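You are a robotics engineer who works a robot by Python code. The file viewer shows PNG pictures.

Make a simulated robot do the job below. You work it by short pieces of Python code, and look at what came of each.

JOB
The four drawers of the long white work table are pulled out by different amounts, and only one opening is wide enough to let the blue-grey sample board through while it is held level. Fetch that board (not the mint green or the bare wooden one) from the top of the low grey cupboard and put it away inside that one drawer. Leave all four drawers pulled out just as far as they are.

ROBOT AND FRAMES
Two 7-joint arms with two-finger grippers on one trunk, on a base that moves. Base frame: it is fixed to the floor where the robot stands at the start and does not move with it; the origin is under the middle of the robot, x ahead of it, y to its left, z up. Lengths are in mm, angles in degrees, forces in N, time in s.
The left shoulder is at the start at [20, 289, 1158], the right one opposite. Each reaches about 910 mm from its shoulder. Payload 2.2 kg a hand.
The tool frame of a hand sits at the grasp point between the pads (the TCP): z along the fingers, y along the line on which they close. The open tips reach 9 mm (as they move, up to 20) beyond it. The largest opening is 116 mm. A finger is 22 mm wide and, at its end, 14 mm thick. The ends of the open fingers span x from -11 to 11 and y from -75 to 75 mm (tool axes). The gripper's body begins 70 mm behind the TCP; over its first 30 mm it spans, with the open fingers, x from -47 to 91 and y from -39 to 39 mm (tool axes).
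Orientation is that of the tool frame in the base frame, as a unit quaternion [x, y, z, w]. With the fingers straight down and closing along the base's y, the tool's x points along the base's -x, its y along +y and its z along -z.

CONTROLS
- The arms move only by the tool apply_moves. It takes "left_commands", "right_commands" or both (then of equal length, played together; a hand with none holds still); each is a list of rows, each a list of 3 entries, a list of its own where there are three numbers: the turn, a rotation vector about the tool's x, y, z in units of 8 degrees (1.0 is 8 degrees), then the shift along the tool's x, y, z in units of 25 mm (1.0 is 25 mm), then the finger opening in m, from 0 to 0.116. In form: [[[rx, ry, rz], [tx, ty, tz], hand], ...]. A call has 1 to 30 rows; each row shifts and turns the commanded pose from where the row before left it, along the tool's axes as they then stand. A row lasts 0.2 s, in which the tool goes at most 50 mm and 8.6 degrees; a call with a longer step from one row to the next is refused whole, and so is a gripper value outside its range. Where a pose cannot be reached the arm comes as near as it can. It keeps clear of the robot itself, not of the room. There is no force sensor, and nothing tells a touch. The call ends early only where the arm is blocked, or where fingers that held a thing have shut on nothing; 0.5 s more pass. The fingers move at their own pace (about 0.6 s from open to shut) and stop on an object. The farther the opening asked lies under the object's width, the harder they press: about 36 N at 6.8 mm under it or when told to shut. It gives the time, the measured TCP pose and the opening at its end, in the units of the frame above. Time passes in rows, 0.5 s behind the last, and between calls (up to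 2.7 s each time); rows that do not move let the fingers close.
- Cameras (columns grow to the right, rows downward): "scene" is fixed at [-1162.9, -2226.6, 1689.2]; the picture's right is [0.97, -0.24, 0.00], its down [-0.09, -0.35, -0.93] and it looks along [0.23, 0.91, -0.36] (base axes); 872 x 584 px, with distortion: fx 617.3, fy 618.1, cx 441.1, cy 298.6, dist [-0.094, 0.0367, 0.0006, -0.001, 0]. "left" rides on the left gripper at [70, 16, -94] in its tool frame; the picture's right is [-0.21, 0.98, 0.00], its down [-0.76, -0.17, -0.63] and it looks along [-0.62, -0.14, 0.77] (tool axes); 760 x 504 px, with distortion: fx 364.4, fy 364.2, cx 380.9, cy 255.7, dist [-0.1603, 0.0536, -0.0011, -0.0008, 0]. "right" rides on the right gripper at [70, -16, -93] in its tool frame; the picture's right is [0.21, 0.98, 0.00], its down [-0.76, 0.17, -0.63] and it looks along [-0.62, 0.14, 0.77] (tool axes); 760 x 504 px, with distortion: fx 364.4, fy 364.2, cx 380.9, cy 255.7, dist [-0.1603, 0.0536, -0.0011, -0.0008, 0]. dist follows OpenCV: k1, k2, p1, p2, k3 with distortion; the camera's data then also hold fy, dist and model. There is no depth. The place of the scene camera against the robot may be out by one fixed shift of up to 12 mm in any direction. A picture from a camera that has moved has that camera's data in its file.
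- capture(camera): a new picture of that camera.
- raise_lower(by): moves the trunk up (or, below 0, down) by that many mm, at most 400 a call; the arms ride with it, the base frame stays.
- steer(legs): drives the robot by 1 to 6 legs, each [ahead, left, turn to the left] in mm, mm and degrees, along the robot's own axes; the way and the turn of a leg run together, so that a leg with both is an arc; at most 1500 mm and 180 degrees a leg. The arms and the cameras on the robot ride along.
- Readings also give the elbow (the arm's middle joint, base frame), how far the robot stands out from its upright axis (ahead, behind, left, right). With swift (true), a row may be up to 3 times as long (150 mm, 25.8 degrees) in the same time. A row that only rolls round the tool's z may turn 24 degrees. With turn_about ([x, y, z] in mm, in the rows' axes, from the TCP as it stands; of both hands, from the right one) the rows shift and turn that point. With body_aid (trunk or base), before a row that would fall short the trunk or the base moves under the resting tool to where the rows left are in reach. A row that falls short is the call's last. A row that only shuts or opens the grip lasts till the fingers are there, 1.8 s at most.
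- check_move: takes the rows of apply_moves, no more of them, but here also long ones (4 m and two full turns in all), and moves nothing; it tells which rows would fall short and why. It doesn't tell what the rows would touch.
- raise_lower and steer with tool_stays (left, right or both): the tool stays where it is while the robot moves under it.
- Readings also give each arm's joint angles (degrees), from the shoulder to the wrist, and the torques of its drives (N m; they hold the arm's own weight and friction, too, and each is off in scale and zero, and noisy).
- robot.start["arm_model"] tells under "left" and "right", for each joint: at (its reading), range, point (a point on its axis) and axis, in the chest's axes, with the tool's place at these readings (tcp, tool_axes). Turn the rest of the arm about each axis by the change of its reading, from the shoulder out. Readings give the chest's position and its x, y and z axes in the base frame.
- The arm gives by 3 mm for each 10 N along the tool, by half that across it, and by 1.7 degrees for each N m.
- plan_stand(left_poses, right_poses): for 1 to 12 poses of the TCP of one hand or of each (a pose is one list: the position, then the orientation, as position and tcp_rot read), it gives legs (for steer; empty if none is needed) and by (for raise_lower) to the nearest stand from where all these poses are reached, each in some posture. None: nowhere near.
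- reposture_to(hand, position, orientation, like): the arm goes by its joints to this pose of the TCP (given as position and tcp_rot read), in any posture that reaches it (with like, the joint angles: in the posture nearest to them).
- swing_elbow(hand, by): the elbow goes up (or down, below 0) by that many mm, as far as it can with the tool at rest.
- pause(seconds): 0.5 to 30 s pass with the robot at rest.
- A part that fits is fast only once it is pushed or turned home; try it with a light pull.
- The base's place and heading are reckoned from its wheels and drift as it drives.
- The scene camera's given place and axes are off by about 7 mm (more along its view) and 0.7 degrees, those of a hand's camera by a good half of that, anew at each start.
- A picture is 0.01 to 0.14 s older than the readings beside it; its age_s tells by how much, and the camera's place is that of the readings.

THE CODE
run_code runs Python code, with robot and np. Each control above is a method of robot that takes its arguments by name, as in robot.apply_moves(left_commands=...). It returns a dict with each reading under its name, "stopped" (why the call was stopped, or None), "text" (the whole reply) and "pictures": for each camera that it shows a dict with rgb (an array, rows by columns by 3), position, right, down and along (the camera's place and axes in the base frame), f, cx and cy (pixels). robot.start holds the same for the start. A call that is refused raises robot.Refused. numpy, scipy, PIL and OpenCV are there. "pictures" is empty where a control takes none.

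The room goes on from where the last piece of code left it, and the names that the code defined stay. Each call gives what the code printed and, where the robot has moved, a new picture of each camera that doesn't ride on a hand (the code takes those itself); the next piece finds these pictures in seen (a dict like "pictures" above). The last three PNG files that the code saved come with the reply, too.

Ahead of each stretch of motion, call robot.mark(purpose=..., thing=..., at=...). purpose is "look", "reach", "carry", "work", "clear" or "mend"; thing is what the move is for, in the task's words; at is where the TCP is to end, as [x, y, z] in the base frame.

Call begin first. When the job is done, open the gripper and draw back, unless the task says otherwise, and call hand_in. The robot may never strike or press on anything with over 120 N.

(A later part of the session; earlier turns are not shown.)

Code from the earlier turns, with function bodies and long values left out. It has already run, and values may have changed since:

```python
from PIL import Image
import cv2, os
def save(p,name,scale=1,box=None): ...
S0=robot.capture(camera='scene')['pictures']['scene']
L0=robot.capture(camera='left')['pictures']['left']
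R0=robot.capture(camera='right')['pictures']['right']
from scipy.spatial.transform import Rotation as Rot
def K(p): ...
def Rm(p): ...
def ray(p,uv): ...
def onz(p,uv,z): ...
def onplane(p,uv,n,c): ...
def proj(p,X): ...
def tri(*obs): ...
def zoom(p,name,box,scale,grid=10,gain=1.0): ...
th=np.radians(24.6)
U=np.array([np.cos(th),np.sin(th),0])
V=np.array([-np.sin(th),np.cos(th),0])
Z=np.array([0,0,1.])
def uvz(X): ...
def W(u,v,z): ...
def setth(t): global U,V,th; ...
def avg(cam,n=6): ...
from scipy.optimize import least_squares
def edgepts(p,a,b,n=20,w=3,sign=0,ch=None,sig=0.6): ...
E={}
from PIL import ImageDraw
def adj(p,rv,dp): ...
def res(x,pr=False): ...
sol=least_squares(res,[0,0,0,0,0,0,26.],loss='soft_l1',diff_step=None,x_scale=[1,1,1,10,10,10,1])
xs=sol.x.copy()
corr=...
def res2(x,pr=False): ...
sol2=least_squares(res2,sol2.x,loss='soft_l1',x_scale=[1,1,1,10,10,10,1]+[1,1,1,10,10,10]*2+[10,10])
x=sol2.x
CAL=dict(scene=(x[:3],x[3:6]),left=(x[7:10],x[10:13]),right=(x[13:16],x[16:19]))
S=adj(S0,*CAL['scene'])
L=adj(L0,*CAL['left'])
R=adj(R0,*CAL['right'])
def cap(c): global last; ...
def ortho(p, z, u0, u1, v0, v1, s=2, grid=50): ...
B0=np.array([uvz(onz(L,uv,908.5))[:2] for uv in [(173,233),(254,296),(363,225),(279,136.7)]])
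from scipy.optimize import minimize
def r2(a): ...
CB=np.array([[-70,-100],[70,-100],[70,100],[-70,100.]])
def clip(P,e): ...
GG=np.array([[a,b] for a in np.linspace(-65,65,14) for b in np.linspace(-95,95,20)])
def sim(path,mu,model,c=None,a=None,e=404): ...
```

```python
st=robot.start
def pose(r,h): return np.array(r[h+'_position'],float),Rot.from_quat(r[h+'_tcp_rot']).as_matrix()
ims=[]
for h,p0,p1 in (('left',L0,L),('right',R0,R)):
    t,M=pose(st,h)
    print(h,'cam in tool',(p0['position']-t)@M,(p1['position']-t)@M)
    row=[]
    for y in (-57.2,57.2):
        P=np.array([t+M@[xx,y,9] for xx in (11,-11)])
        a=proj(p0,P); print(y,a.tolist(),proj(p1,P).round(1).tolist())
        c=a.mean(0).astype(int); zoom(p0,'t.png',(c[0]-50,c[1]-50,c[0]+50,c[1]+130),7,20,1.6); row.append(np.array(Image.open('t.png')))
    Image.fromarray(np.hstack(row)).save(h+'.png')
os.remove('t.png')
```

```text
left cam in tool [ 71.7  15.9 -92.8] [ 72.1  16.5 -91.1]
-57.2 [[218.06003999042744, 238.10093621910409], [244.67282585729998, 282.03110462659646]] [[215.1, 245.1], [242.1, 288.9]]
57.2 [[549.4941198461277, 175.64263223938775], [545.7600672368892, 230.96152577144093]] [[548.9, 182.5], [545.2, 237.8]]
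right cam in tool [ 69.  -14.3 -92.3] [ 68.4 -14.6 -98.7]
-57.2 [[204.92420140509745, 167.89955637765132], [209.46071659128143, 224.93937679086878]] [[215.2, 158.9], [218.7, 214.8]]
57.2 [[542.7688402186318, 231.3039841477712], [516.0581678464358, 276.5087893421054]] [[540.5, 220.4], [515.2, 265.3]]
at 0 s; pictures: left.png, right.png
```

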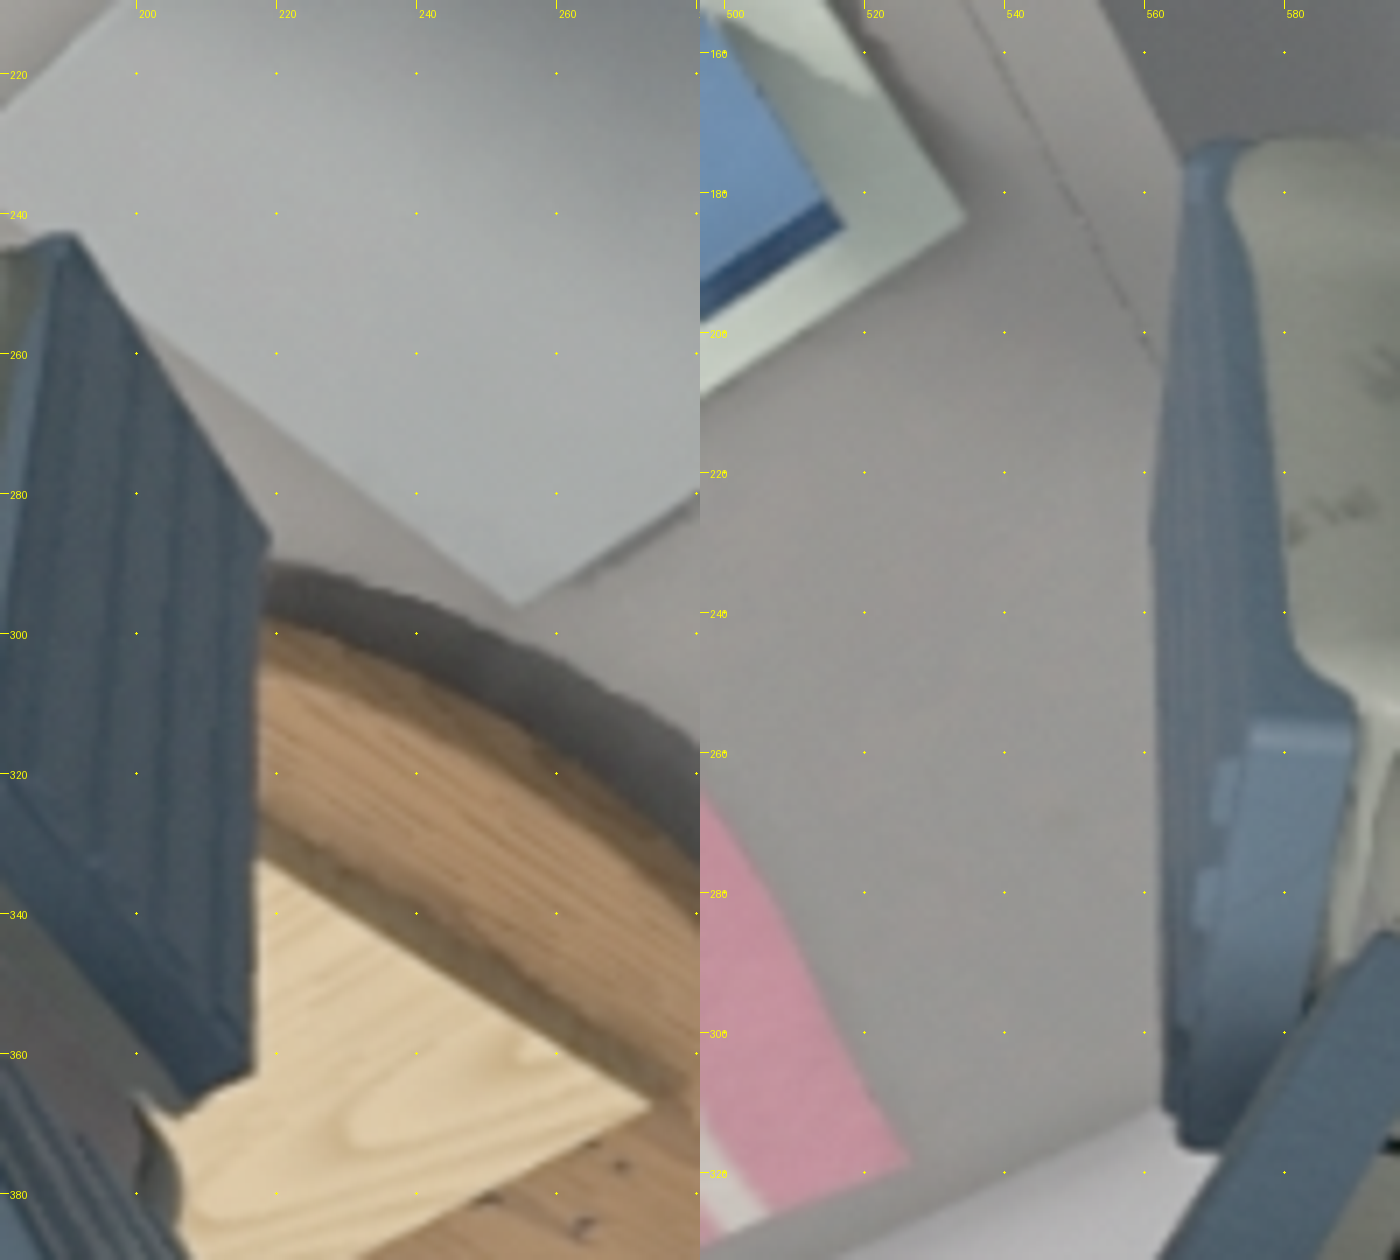

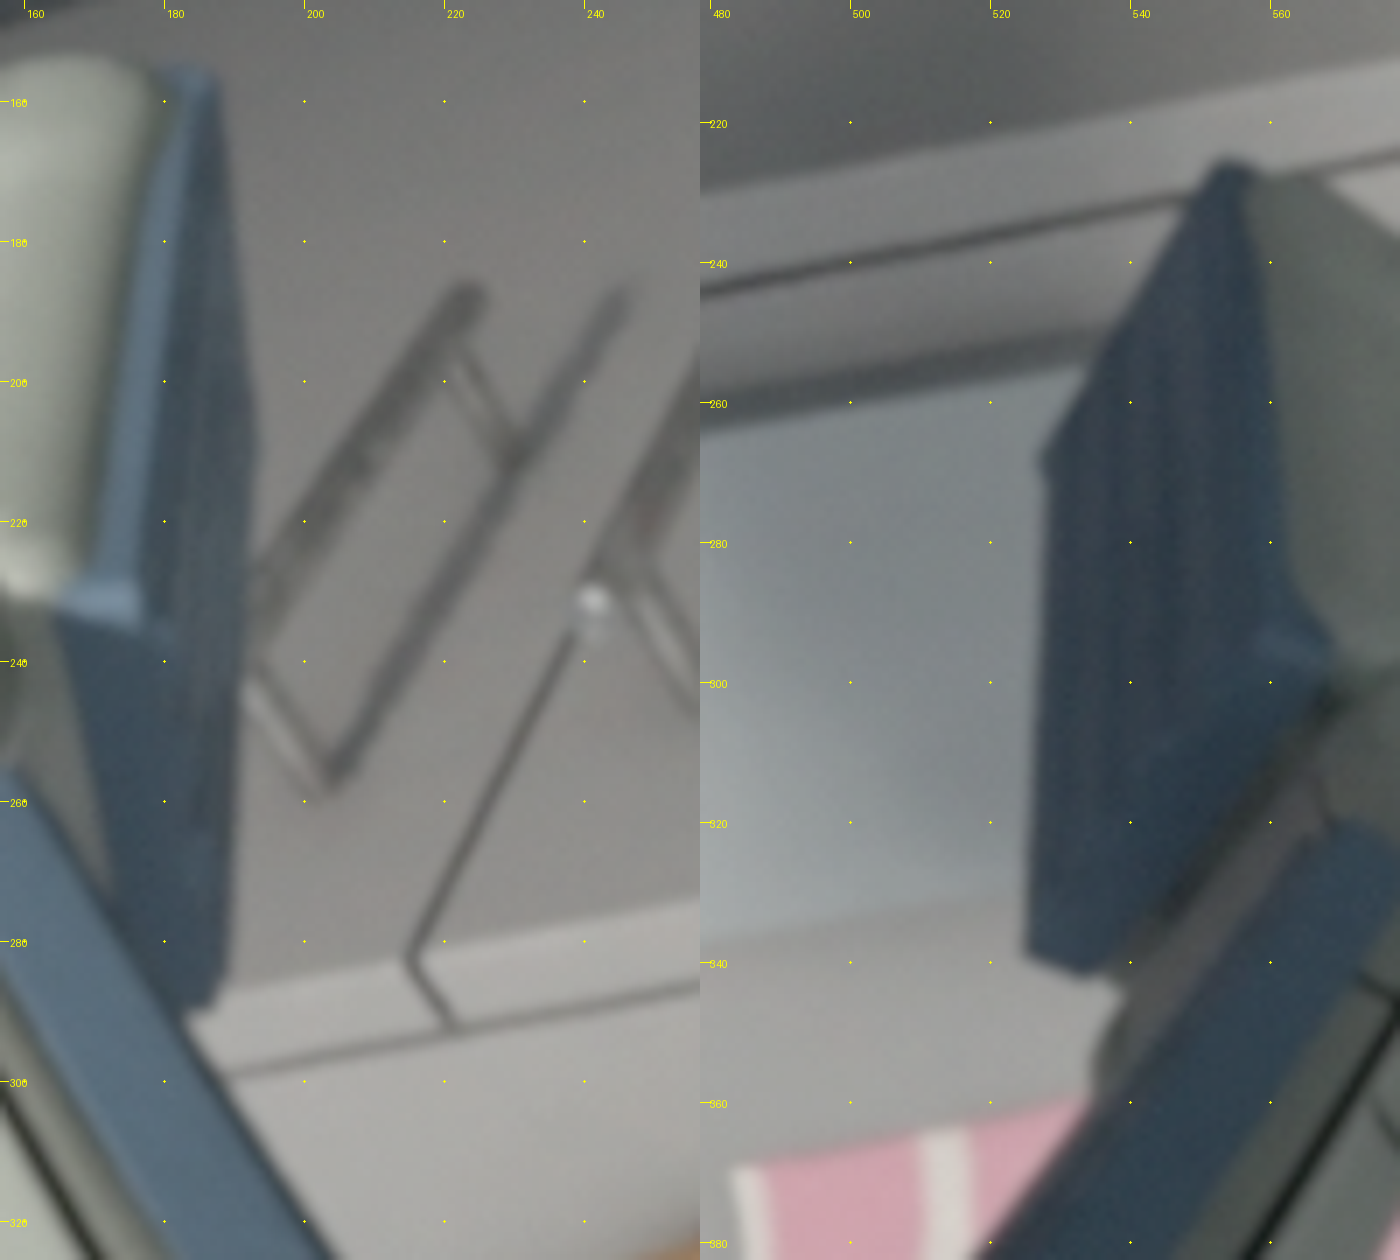

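```python
MT=dict(left=np.array([70,16,-94.]),right=np.array([70,-16,-93.]))
tips=dict(left={(1,-1):(191,242),(-1,-1):(219.5,286.3),(1,1):(565.7,173),(-1,1):(560.7,228)},right={(1,-1):(187,154.5),(-1,-1):(193.5,209),(1,1):(552.5,224.3),(-1,1):(526.6,268)})
def res3(x,pr=False):
    r=list(res2(x[:21],pr)); r+=[(x[23]-8.5)/1.0,(x[21]-10.5)/1]
    for h,p in (('left',adj(L0,x[7:10],x[10:13])),('right',adj(R0,x[13:16],x[16:19]))):
        _,M=pose(st,h); t={'left':L0,'right':R0}[h]['position']-M@MT[h]
        for (a,b),uv in tips[h].items():
            e=proj(p,t+M@[a*x[21],b*x[22],x[23]])-uv; r+=list(e/1.5)
            if pr: print(h,e)
    return np.array(r)
sol3=least_squares(res3,list(sol2.x)+[10.5,63,9],loss='soft_l1',x_scale=[1,1,1,10,10,10,1]+[1,1,1,10,10,10]*2+[10]*5); x=sol3.x; print(x.round(2).tolist()); res3(x,True)
print('sd',np.sqrt(np.diag(np.linalg.inv(sol3.jac.T@sol3.jac))).round(2).tolist())
CAL=dict(scene=(x[:3],x[3:6]),left=(x[7:10],x[10:13]),right=(x[13:16],x[16:19])); setth(x[6])
S=adj(S0,*CAL['scene']);L=adj(L0,*CAL['left']);R=adj(R0,*CAL['right'])
ZB=x[19]
B0=np.array([uvz(onz(L,uv,ZB))[:2] for uv in [(173,233),(254,296),(363,225),(279,136.7)]]); print(B0,np.linalg.norm(B0-np.roll(B0,1,0),axis=1))
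print('thick',[ZB-onplane(L,uv,V,B0[i,1])[2] for i,uv in ((3,(281,133.3)),(2,(363.2,220.5)))])
AM=st['arm_model']
def fk(h,q,ch=None):
    m=AM[h]; Rr=np.eye(3); t=np.zeros(3); pts=[]; ax=[]
    for i in range(7):
        p=np.array(m['point'][i]); a=np.array(m['axis'][i]); a=a/np.linalg.norm(a); pts.append(Rr@p+t); ax.append(Rr@a)
        Ri=cv2.Rodrigues(a*np.radians(q[i]-m['at'][i]))[0]; t=t+Rr@(p-Ri@p); Rr=Rr@Ri
    P=Rr@np.array(m['tcp'])+t; M=Rr@np.array(m['tool_axes']).T; pts=np.array(pts); ax=np.array(ax)
    if ch is not None: c,A=ch; P=c+A@P; M=A@M; pts=c+pts@A.T; ax=ax@A.T
    return P,M,pts,ax
def chest(r): return np.array(r['chest position'],float),np.array(r['chest axes']).T
def ik(h,P,M,q0,ch,n=60):
    q=np.array(q0,float); lo,hi=np.array(AM[h]['range']).T
    for _ in range(n):
        p,m,pts,ax=fk(h,q,ch); e=np.r_[(P-p)/300,Rot.from_matrix(M@m.T).as_rotvec()]
        if np.linalg.norm(e)<3e-4: break
        J=np.vstack([np.cross(ax,p-pts).T/300,ax.T]); w=np.ones(7)
        for _ in range(3):
            dq=(J*w).T@np.linalg.solve((J*w)@J.T+1e-3*np.eye(6),e); bad=((q>=hi)&(dq>0))|((q<=lo)&(dq<0))
            if not bad.any(): break
            w[bad]=0
        q=np.clip(q+np.degrees(dq)*min(1,0.2/max(abs(dq).max(),1e-9)),lo,hi)
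    return q,np.linalg.norm(e)*300
def frame(z,xh):
    z=np.array(z,float); z/=np.linalg.norm(z); xx=np.array(xh,float); xx=xx-z*(xx@z); xx/=np.linalg.norm(xx); return np.stack([xx,np.cross(z,xx),z],1)
def torows(start,seq):
    p,M=start; rows=[]
    for P,N,g in seq:
        rows.append([(np.degrees(Rot.from_matrix(M.T@N).as_rotvec())/8).tolist(),(M.T@(P-p)/25).tolist(),float(g)/1000]); p,M=P,N
    return rows
def lin(a,b,n,g,ease=True):
    rv=Rot.from_matrix(a[1].T@b[1]).as_rotvec(); out=[]
    for i in range(1,n+1):
        s=i/n
        if ease: s=0.5*s+0.5*(3*s*s-2*s**3)
        out.append((a[0]+(b[0]-a[0])*s,a[1]@Rot.from_rotvec(rv*s).as_matrix(),g if np.isscalar(g) else g[0]+(g[1]-g[0])*s))
    return out
```

```text
[-0.45, -0.34, -0.23, 3.95, -3.65, 1.61, 26.4, 0.49, 0.25, -0.08, 1.83, -1.13, 1.47, 0.08, -0.4, 0.02, 3.28, 5.52, -2.99, 908.84, 898.17, 10.79, 64.41, 8.57]
[ 425.  -475.2  908.9] [-0.  -0.1 -0.   0.2 -0.   0.1]
[ 563.6 -478.7  909.7] [ 0.   0.  -0.  -0.1  0.1 -0.1]
[ 430.3 -275.9  908.6] [-0.   0.1 -0.4  0.1]
[ 447.  -100.1  908.1] [-0.   0.3  0.1 -0.2 -0.1 -0.1]
[ 389.2 -705.1  895.7] [ 0.2 -0.1 -0.2 -0.   0.1 -0.7]
[ 405.  -705.5  895.4] [-0.   0.1  0.  -0.1]
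[ 672.7 -375.8  898.9] [-0.  -0.2 -0.   0.2 -0.1  0.2]
[ 452.6 -238.7  908.9] [ 0.1 -0.2  0.6 -0.2]
[ 653.1 -229.2  908.2] [-0.   0.1 -0.2  0.1]
[394.  -54.7 890.2] [ 0.2 -0.   0.3  0.3]
[ 861.  -378.8  901. ] [ 0.  -0.   0.1 -0.1]
[ 672.8 -375.9  898.7] [ 0.  -0.2 -0.1  0.2]
[ 861.9 -195.   903. ] [-0.   0.2 -0.  -0.  -0.5  0.3]
left [0.3 1. ]
left [-0.3 -0.3]
left [ 0.1 -0.5]
left [-0.2  0.2]
right [0.3 0.3]
right [-0.2  0.9]
right [ 0.2 -0.5]
right [ 0.4 -0.8]
sd [0.08, 0.15, 0.1, 7.72, 3.87, 7.26, 0.21, 0.21, 0.18, 0.13, 0.6, 0.84, 1.92, 0.18, 0.16, 0.12, 0.58, 0.8, 2.03, 1.67, 2.18, 0.29, 1.11, 0.95]
[[ 424.7 -475.9]
 [ 563.4 -480. ]
 [ 568.6 -279.4]
 [ 429.9 -276. ]] [199.9 138.8 200.7 138.8]
thick [np.float64(9.734226290400557), np.float64(9.598954640596162)]
at 0 s; pictures: none, as the robot has not moved
```

```python
from scipy.interpolate import PchipInterpolator
ch0=chest(st); qR=st['right_joint angles']; qL=st['left_joint angles']
c0=B0.mean(0); a0=-1.35
cpath=PchipInterpolator([1.35,25,45,70],[c0,[455,-382],[443,-389],[436,-392]])
def bl(phi,l,z):
    q=cpath(phi)+r2(-np.radians(phi))@np.array(l,float); return W(q[0],q[1],z)
def bd(phi,l): q=r2(-np.radians(phi))@np.array(l,float); return W(q[0],q[1],0)
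def down(yaw,tilt):
    d=np.array([np.cos(np.radians(yaw)),np.sin(np.radians(yaw)),0]); t=np.radians(tilt); return frame(d*np.sin(t)-Z*np.cos(t),-d)
q=qR;ql=qL
for phi in (1.35,25,45,70):
    for tilt in (10,15,20):
        M=down(25,tilt); P=bl(phi,(83,-80),901)-M[:,2]*19
        q1,e=ik('right',P,M,q,ch0); print('R',phi,tilt,uvz(P),q1,round(e,1))
    q=q1
    M=down(0,0); P=bl(phi,(-83,78),920); ql,e=ik('left',P,M,ql,ch0); print('   L',uvz(P),ql,round(e,1),fk('left',ql,ch0)[2][3])
rng=np.random.default_rng(0)
for sgn in (1,-1):
    P=bl(70,(-22*sgn,-88),904); M=frame(bd(70,(0,1)),bd(70,(sgn,0))); print(sgn,P,uvz(P)); out=[]
    lo,hi=np.array(AM['right']['range']).T
    for i in range(60):
        q1,e=ik('right',P,M,rng.uniform(lo,hi),ch0)
        if e<1: out.append(np.r_[q1,fk('right',q1,ch0)[2][3]])
    out=np.array(out); out=out[out[:,5]<0]; print(out[np.argsort(out[:,9])].round())
```

```text
R 1.35 10 [ 574.5 -459.7  919.7] [102.    3.2  41.7  41.3 -44.  -61.3  -0.3] 0.0
R 1.35 15 [ 572.8 -459.6  919.4] [105.    6.8  41.4  51.  -46.9 -52.3   3.8] 0.0
R 1.35 20 [ 571.3 -459.6  918.9] [107.2   9.5  40.7  58.6 -50.2 -44.1   7.8] 0.0
   L [ 415.5 -297.9  920. ] [121.4 -23.   33.7  69.5 -22.4 -53.   50.5] 0.0 [ 313.7  130.5 1306.8]
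R 25 10 [ 493.1 -489.5  919.7] [112.7  16.4  37.7  69.9 -49.9 -50.4   7.3] 0.0
R 25 15 [ 491.5 -489.5  919.4] [114.8  18.2  36.1  75.5 -52.5 -42.8  10.3] 0.0
R 25 20 [ 489.9 -489.4  918.9] [116.8  19.5  33.9  80.5 -55.4 -35.   13.7] 0.1
   L [ 412.7 -276.2  920. ] [124.1 -21.1  33.9  76.  -22.7 -49.6  51. ] 0.0 [ 310.5  141.7 1323.5]
R 45 10 [ 441.8 -504.2  919.7] [118.5  22.2  33.5  82.3 -52.6 -45.5  10. ] 0.1
R 45 15 [ 440.2 -504.1  919.4] [120.5  23.6  31.5  87.  -55.6 -38.1  13. ] 0.0
R 45 20 [ 438.6 -504.1  918.9] [122.4  24.4  28.8  91.3 -59.1 -30.4  16.6] 0.1
   L [ 439.5 -275.2  920. ] [121.9 -19.6  32.7  72.4 -23.3 -51.6  48.4] 0.0 [ 320.3  151.  1313.8]
R 70 10 [ 385.9 -497.3  919.7] [125.5  25.7  27.9  96.  -56.4 -39.5  15.4] 0.0
R 70 15 [ 384.3 -497.2  919.4] [127.5  26.3  25.2 100.1 -60.  -32.1  18.8] 0.0
R 70 20 [ 382.7 -497.2  918.9] [129.6  25.9  21.6 103.8 -64.4 -23.8  23.4] 0.0
   L [ 480.9 -287.3  920. ] [116.4 -19.   31.2  61.6 -23.8 -57.4  44.1] 0.1 [ 335.4  154.9 1284.7]
1 [ 488.2 -205.8  904. ] [ 345.8 -401.4  904. ]
[[   8.   51.  147.  117.  -52.   -5. -172.   78. -562.  922.]
 [   9.   52.  145.  117.  -35.   -4.  172.   82. -566.  929.]
 [   9.   52.  145.  117.  -35.   -4.  172.   82. -566.  929.]
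 [   9.   52.  145.  117.  -35.   -4.  172.   82. -566.  929.]
 [   9.   52.  145.  117.  -35.   -4.  172.   82. -566.  929.]
 [  10.   53.  144.  117.  -26.   -4.  163.   84. -568.  931.]
 [  10.   54.  143.  117.  -13.   -3.  150.   86. -570.  935.]
 [  11.   54.  142.  117.    2.   -3.  136.   88. -572.  938.]
 [  41.   64.  103.  117.   86.  -20.   62.  148. -603. 1023.]
 [  43.   64.  101.  117.   86.  -21.   62.  150. -603. 1026.]
 [  60.   64.   80.  117.   91.  -29.   62.  178. -603. 1062.]
 [  77.   62.   60.  117.   95.  -37.   62.  208. -596. 1098.]
 [  98.   50.   30.  117.  102.  -55.   66.  269. -555. 1166.]
 [ 102.   44.   23.  117.  105.  -62.   68.  291. -532. 1187.]
 [ 103.  -13.  -21.  117.  141. -115.  100.  375. -218. 1211.]
 [ 109.   18.    1.  117.  118.  -89.   79.  359. -398. 1239.]
 [ 108.    5.   -8.  117.  125. -100.   85.  374. -327. 1239.]
 [ 109.   16.   -1.  117.  119.  -91.   80.  362. -388. 1240.]
 [ 108.   10.   -5.  117.  122.  -96.   83.  370. -352. 1241.]]
-1 [ 520.1 -236.2  904. ] [ 360.8 -442.8  904. ]
[[  12.  -19. -146.  111. -115.  -86.   19.  118. -186.  821.]
 [  14.  -22. -143.  111. -117.  -90.   17.  129. -170.  830.]
 [  15.  -22. -142.  111. -118.  -90.   17.  130. -168.  831.]
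 [  15.  -23. -142.  111. -118.  -91.   17.  132. -165.  833.]
 [  15.  -23. -142.  111. -118.  -91.   17.  132. -165.  833.]
 [  15.  -23. -141.  111. -118.  -91.   17.  133. -164.  833.]
 [  18.   57.  137.  111.    9.   -9.  -47.  108. -582.  960.]
 [  32.   63.  118.  111.   57.  -14.  -89.  135. -599. 1004.]
 [  33.   63.  117.  111.   58.  -15.  -89.  136. -600. 1005.]
 [  33.   63.  117.  111.   58.  -15.  -89.  136. -600. 1006.]
 [  34.   63.  116.  111.   59.  -15.  -90.  137. -600. 1007.]
 [  35.   63.  114.  111.   61.  -16.  -92.  139. -601. 1011.]
 [  88.   59.   48.  111.   90.  -42. -106.  226. -589. 1128.]
 [  92.   57.   41.  111.   92.  -46. -106.  239. -581. 1143.]
 [  99.   51.   30.  111.   96.  -53. -105.  264. -560. 1170.]
 [ 100.   50.   29.  111.   97.  -54. -105.  266. -558. 1173.]
 [ 101.  -12.  -27.  111.  142. -115.  -73.  377. -224. 1200.]
 [ 102.  -10.  -25.  111.  139. -113.  -75.  378. -238. 1207.]
 [ 108.   10.   -8.  111.  121.  -96.  -90.  370. -356. 1240.]]
at 0 s; pictures: none, as the robot has not moved
```

```python
PHI=66.
cpath=PchipInterpolator([1.35,25,45,PHI],[c0,[456,-382],[444,-389],[436,-392]])
EXT=19.5
def turnpose(phi,ztR,ztL,gap=0):
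    s=(phi-1.35)/(PHI-1.35); by=np.degrees(th)-phi
    yR=25-45*s; yL=20-50*s; dR=np.radians(abs(yR-by)); dL=np.radians(abs(yL-by))
    rr=lambda d:7*np.cos(d)+9*np.sin(d)+4
    MR=down(yR,14-10*s); ML=down(yL,0)
    return (bl(phi,(-69.7-rr(dL)-gap,78),ztL)-ML[:,2]*EXT,ML),(bl(phi,(69.7+rr(dR)+1+gap,-78),ztR)-MR[:,2]*EXT,MR)
hl,hr=turnpose(1.35,932,932,8)
sl=lin(pose(st,'left'),hl,14,0); sr=lin(pose(st,'right'),hr,14,0)
rl=torows(pose(st,'left'),sl); rr_=torows(pose(st,'right'),sr)
c=robot.check_move(left_commands=rl,right_commands=rr_); print(c['text'])
```

```text
every row is in reach
at 0 s; pictures: scene
```

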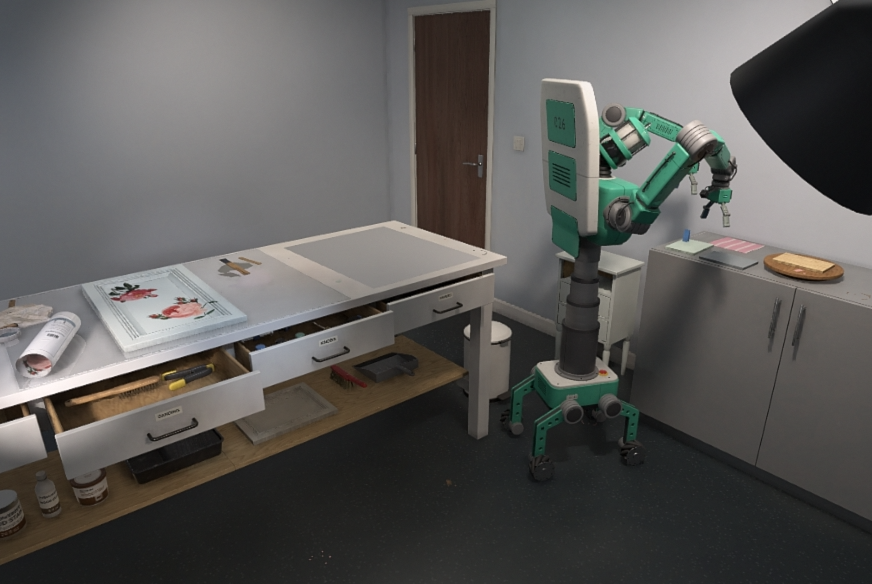

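```python
robot.mark(purpose='reach',thing='blue-grey sample board',at=hr[0].round().tolist())
r=robot.apply_moves(left_commands=rl,right_commands=rr_); print(r['text'])
CMD=dict(left=hl,right=hr); print(hl[0],hr[0])
L1=cap('left');R1=cap('right'); r1=last
for h,p in (('left',L1),('right',R1)):
    t,M=pose(r1,h); print(h,(p['raw']['position']-t)@M,t-CMD[h][0],np.degrees(Rot.from_matrix(M@CMD[h][1].T).as_rotvec()))
def overlay(p,polys,name,s=2,gain=1.2):
    a=(255*(p['rgb']/255.)**(1/gain)).astype(np.uint8); im=Image.fromarray(a); im=im.resize((im.width*s,im.height*s),Image.BICUBIC); d=ImageDraw.Draw(im)
    for P in polys:
        P=np.array(P)
        for a,b in zip(P[:-1],P[1:]):
            Q=np.linspace(a,b,max(2,int(np.linalg.norm(a-b)/5))); c=(Q-p['position'])@Rm(p); Q=Q[(c[:,2]>0.5*np.linalg.norm(c,axis=1))]
            if len(Q)==0: continue
            for xx,y in np.atleast_2d(proj(p,Q)): xx=(xx+.5)*s;y=(y+.5)*s; d.ellipse([xx-1,y-1,xx+1,y+1],fill='red')
    im.save(name)
bp=[W(*b,ZB) for b in list(B0)+[B0[0]]]
overlay(L1,[bp],'a.png');overlay(R1,[bp],'b.png')
```

```text
time: 4.0
left_position: [497.2, -84.2, 949.5]
left_tcp_rot: [-0.171, 0.985, -0.001, -0.001]
left_grip_width: 0.1
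left_joint angles: [122.3, -17.1, 43.6, 73.0, -33.9, -57.1, 78.0]
left_joint torques: [21.08, 7.1, 4.61, -7.55, 0.0, -0.06, -0.09]
left_elbow: [323.4, 160.4, 1322.4]
right_position: [724.5, -149.7, 953.1]
right_tcp_rot: [-0.214, 0.969, 0.028, 0.119]
right_grip_width: 0.0
right_joint angles: [107.9, 5.2, 41.2, 49.2, -44.1, -56.6, 3.0]
right_joint torques: [26.89, 0.37, 4.96, -6.73, -0.1, 0.32, -0.1]
right_elbow: [374.1, -303.4, 1247.1]
left joints allow a turn about the tool's z of: [260.0, -20.0]
right joints allow a turn about the tool's z of: [190.0, -180.0]
trunk travel left (down, up): [-302.0, 188.0]
robot x, y, heading: [-1.3, 0.3, -0.0]
stands out: [754.0, 293.0, 359.0, 385.0]
chest position: [6.5, -2.1, 1156.4]
chest axes: [[1.0, 0.0, -0.0052], [0.0, 1.0, 0.0015], [0.0052, -0.0015, 1.0]]
[498.8 -84.8 951.5] [ 722.9 -152.3  950.9]
Traceback (most recent call last):
  File "code16", line 7, in <module>
    t,M=pose(r1,h); print(h,(p['raw']['position']-t)@M,t-CMD[h][0],np.degrees(Rot.from_matrix(M@CMD[h][1].T).as_rotvec()))
        ~~~~^^^^^^
  File "code12", line 3, in pose
    def pose(r,h): return np.array(r[h+'_position'],float),Rot.from_quat(r[h+'_tcp_rot']).as_matrix()
                                   ~^^^^^^^^^^^^^^^
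KeyError: 'left_position'
at 4 s; pictures: scene
```

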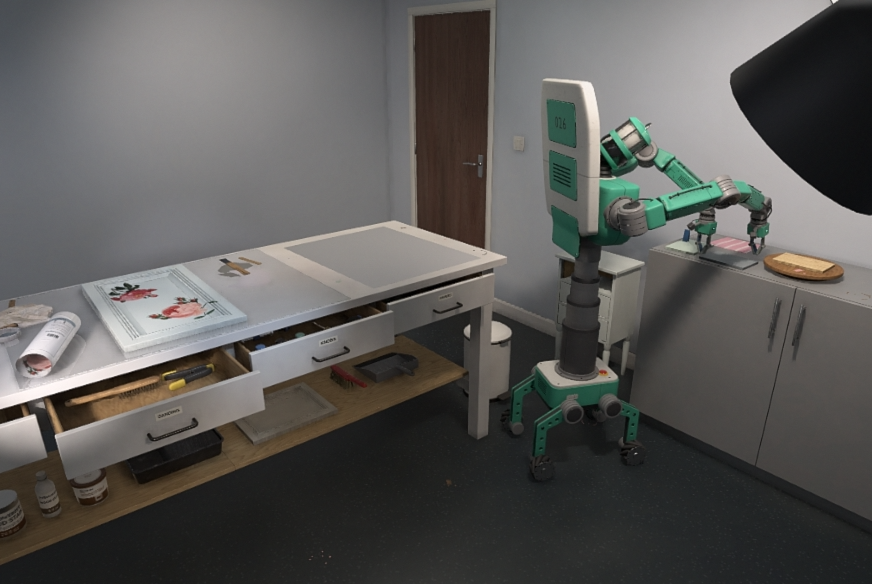

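```python
r1=r; print(last.keys(), last['text'])
for h,p in (('left',L1),('right',R1)):
    t,M=pose(r1,h); print(h,(p['raw']['position']-t)@M,(p['raw']['position']-CMD[h][0])@CMD[h][1],t-CMD[h][0],np.degrees(Rot.from_matrix(M@CMD[h][1].T).as_rotvec()))
def overlay(p,polys,name,s=2,gain=1.2):
    a=(255*(p['rgb']/255.)**(1/gain)).astype(np.uint8); im=Image.fromarray(a); im=im.resize((im.width*s,im.height*s),Image.BICUBIC); d=ImageDraw.Draw(im)
    for P in polys:
        P=np.array(P)
        for a,b in zip(P[:-1],P[1:]):
            Q=np.linspace(a,b,max(2,int(np.linalg.norm(a-b)/5))); c=(Q-p['position'])@Rm(p); Q=Q[(c[:,2]>0.5*np.linalg.norm(c,axis=1))]
            if len(Q)==0: continue
            for xx,y in np.atleast_2d(proj(p,Q)): xx=(xx+.5)*s;y=(y+.5)*s; d.ellipse([xx-1,y-1,xx+1,y+1],fill='red')
    im.save(name)
bp=[W(*b,ZB) for b in list(B0)+[B0[0]]]
overlay(L1,[bp],'a.png');overlay(R1,[bp],'b.png'); zoom(seen['scene'],'c.png',(660,165,800,285),10,10,1.5)
```

```text
dict_keys(['stopped', 'text', 'taken', 'pictures']) taken
left [ 71.1  15.5 -93.8] [ 72.   17.2 -91.9] [-1.6  0.6 -2. ] [-0.1  0.1 -0.3]
right [ 71.2 -14.  -92.7] [ 68.2 -12.5 -94.1] [1.6 2.6 2.2] [ 0.2  0.  -0.1]
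at 4 s; pictures: a.png, b.png, c.png
```

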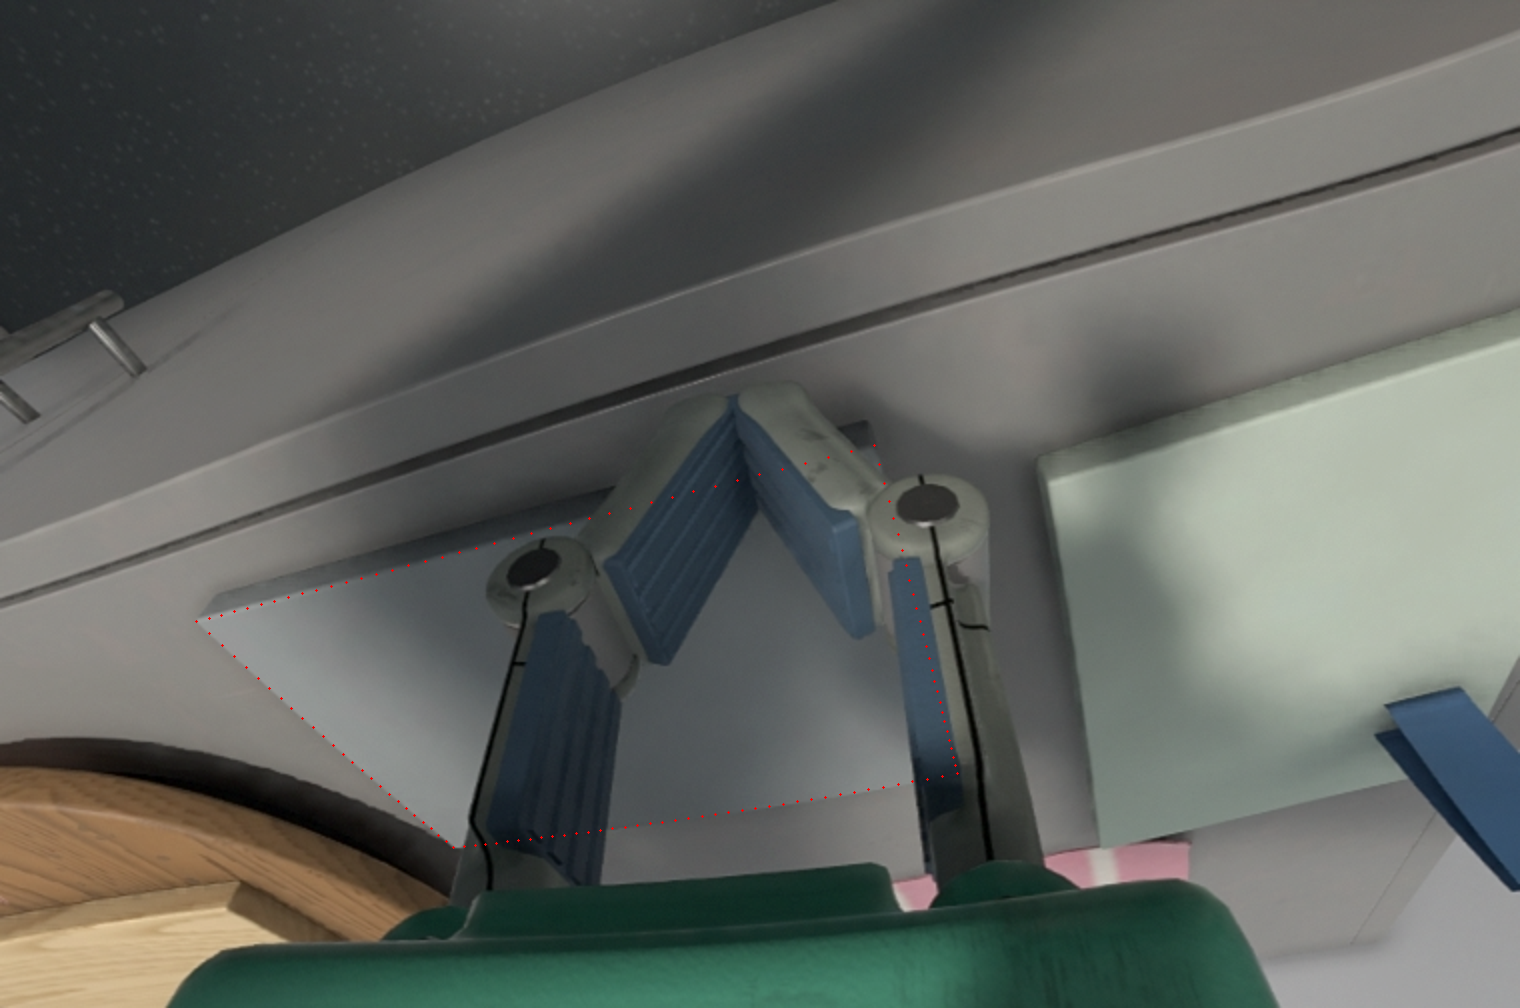

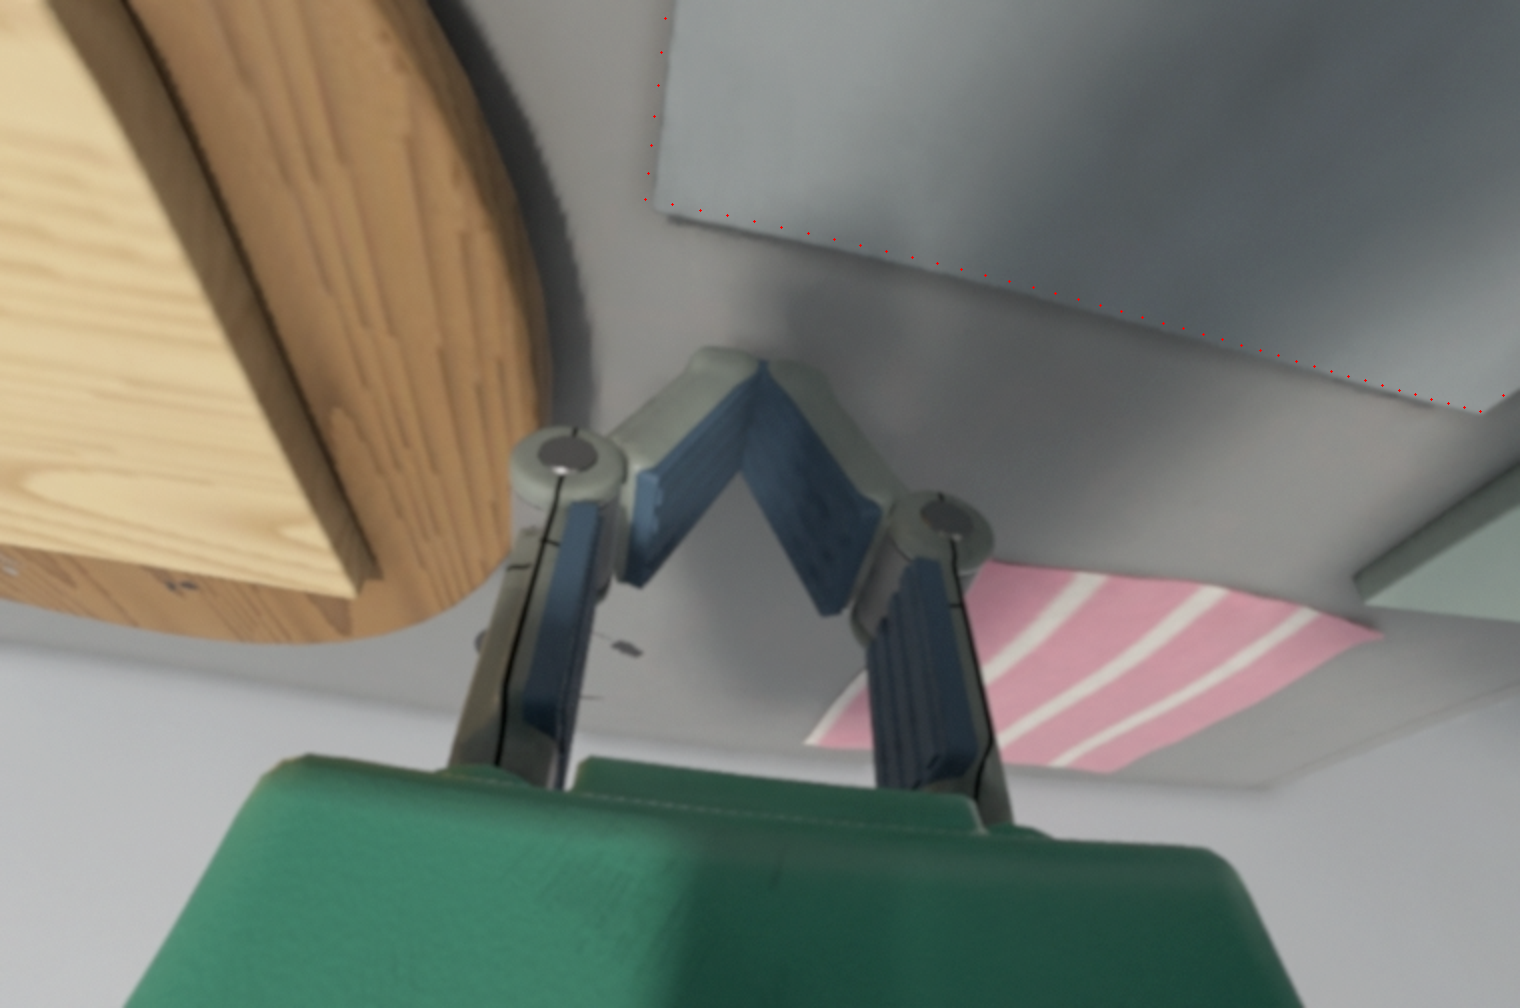

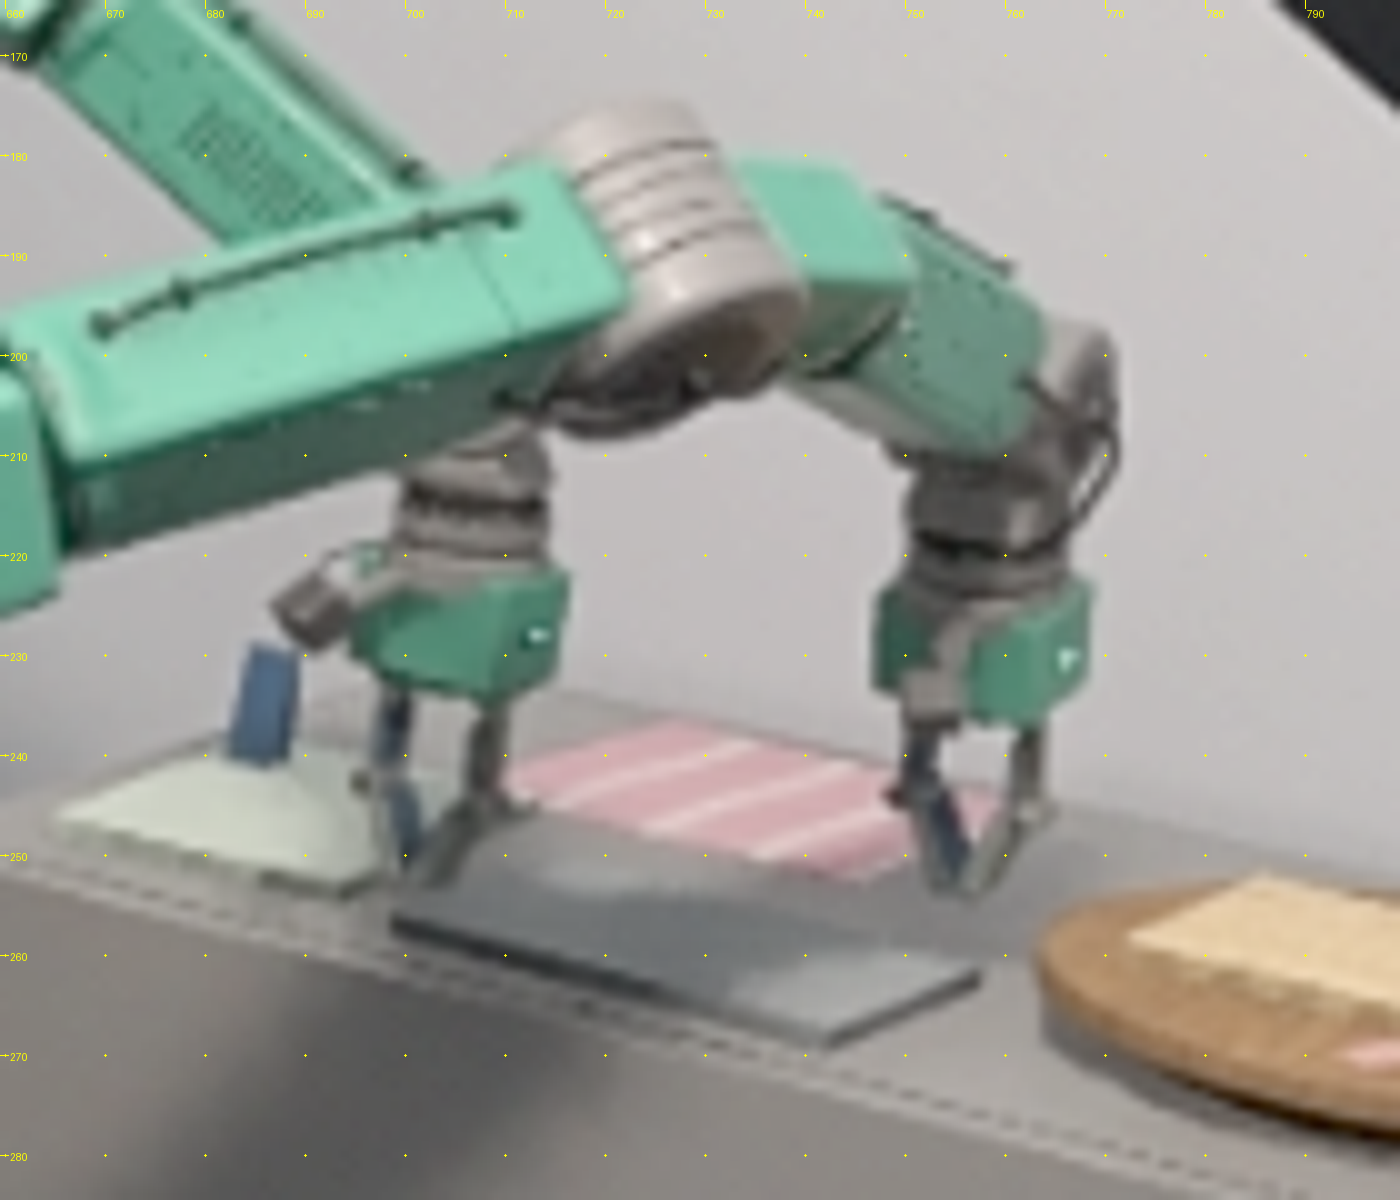

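```python
def toolcam(h):
    p0={'left':L0,'right':R0}[h]; p=adj(p0,*CAL[h]); _,M=pose(st,h); t=p0['position']-M@MT[h]; q=dict(p)
    q['position']=(p['position']-t)@M
    for k in ('right','down','along'): q[k]=p[k]@M
    return q
TL,TR=toolcam('left'),toolcam('right')
X_=np.array([1.,0,0])
print('L tip',onplane(TL,(366.5,196.5),X_,10.8),onplane(TL,(378.5,254),X_,-10.8),'pad ends',onplane(TL,(333,332),X_,-10.8),onplane(TL,(426,318),X_,-10.8),'knuckles',onplane(TL,(266,284),X_,13),onplane(TL,(464,252),X_,13))
print('R tip',onplane(TR,(381.5,179.5),X_,10.8),onplane(TR,(370,236),X_,-10.8),'pad ends',onplane(TR,(320,293.5),X_,-10.8),onplane(TR,(412,307),X_,-10.8))
print('open pad ends',onplane(TL,(217,362.5),X_,-10.8),onplane(TL,(562.5,311),X_,-10.8),'knuckles',onplane(TL,(136.5,340),X_,13),onplane(TL,(631,268),X_,13))
print(uvz(tri((L,(173,233)),(L1,(97.5,310.5)))[0]),uvz(tri((L,(279,136.7)),(L1,(437,221)))[0]),uvz(tri((L,(281,133.3)),(L1,(432.5,209.5)))[0]),uvz(tri((L,(319.5,131)),(L1,(522,239)))[0]))
for z in (906,908,910):
    a,b=onz(R1,(327,104.5),z),onz(R1,(741.5,207.5),z); print(z,uvz(a),uvz(b),np.linalg.norm(a-b))
    a,b=onz(L1,(97.5,310.5),z),onz(L1,(437,221),z); print('  L',uvz(a),uvz(b),np.linalg.norm(a-b))
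print(tri((R,(410,347)),(R1,(327,104.5))))
for z in (922,935): print('rim',[uvz(onz(R1,uv,z)) for uv in [(213,0),(258,100),(272,160),(277,200)]])
print('door',[uvz(onz(L1,uv,896)) for uv in [(0,270),(350,140.5),(750,18)]],[uvz(onz(L1,uv,899)) for uv in [(100,271),(350,190),(700,90)]])
zoom(L1,'a.png',(300,160,560,280),6,20,1.3); zoom(R1,'b.png',(240,80,500,260),6,20,1.3)
```

```text
L tip [10.8  0.2 16.1] [-10.8  -0.4  11.6] pad ends [-10.8 -14.2 -22.2] [-10.8  13.8 -22. ] knuckles [ 13.  -25.1 -23.7] [ 13.  26. -24.]
R tip [10.8  0.1 15.3] [-10.8   0.3  11. ] pad ends [-10.8 -14.  -22.2] [-10.8  14.4 -22.1]
open pad ends [-10.8 -51.4 -28.8] [-10.8  51.3 -27.4] knuckles [ 13.  -59.  -37.7] [ 13.   59.4 -38.5]
[ 424.7 -475.9  909. ] [ 429.8 -276.   908.3] [ 429.9 -276.7  897.7] [ 452.9 -240.1  906.9]
906 [ 567.  -478.4  906. ] [ 571.4 -272.9  906. ] 205.55026602421236
  L [ 426.5 -480.6  906. ] [ 431.2 -275.9  906. ] 204.72587638206844
908 [ 565.8 -478.1  908. ] [ 570.1 -275.9  908. ] 202.28049261547835
  L [ 425.2 -477.5  908. ] [ 429.8 -275.9  908. ] 201.70502595706387
910 [ 564.6 -477.9  910. ] [ 568.9 -278.9  910. ] 199.01071920674437
  L [ 424.  -474.4  910. ] [ 428.5 -275.8  910. ] 198.68417553205921
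(array([ 719.8, -177.4,  907.8]), [0.7, 0.7])
rim [array([ 530.1, -511. ,  922. ]), array([ 559.8, -499.9,  922. ]), array([ 585. , -496.1,  922. ]), array([ 606.8, -494.9,  922. ])]
rim [array([ 525.4, -505.5,  935. ]), array([ 551.7, -495.7,  935. ]), array([ 573.9, -492.3,  935. ]), array([ 593. , -491.3,  935. ])]
door [array([ 385.9, -528.2,  896. ]), array([ 387.6, -300.8,  896. ]), array([ 388.8, -145.7,  896. ])] [array([ 406., -462.,  899.]), array([ 407.7, -308.5,  899. ]), array([ 408.4, -158.8,  899. ])]
at 4 s; pictures: a.png, b.png
```

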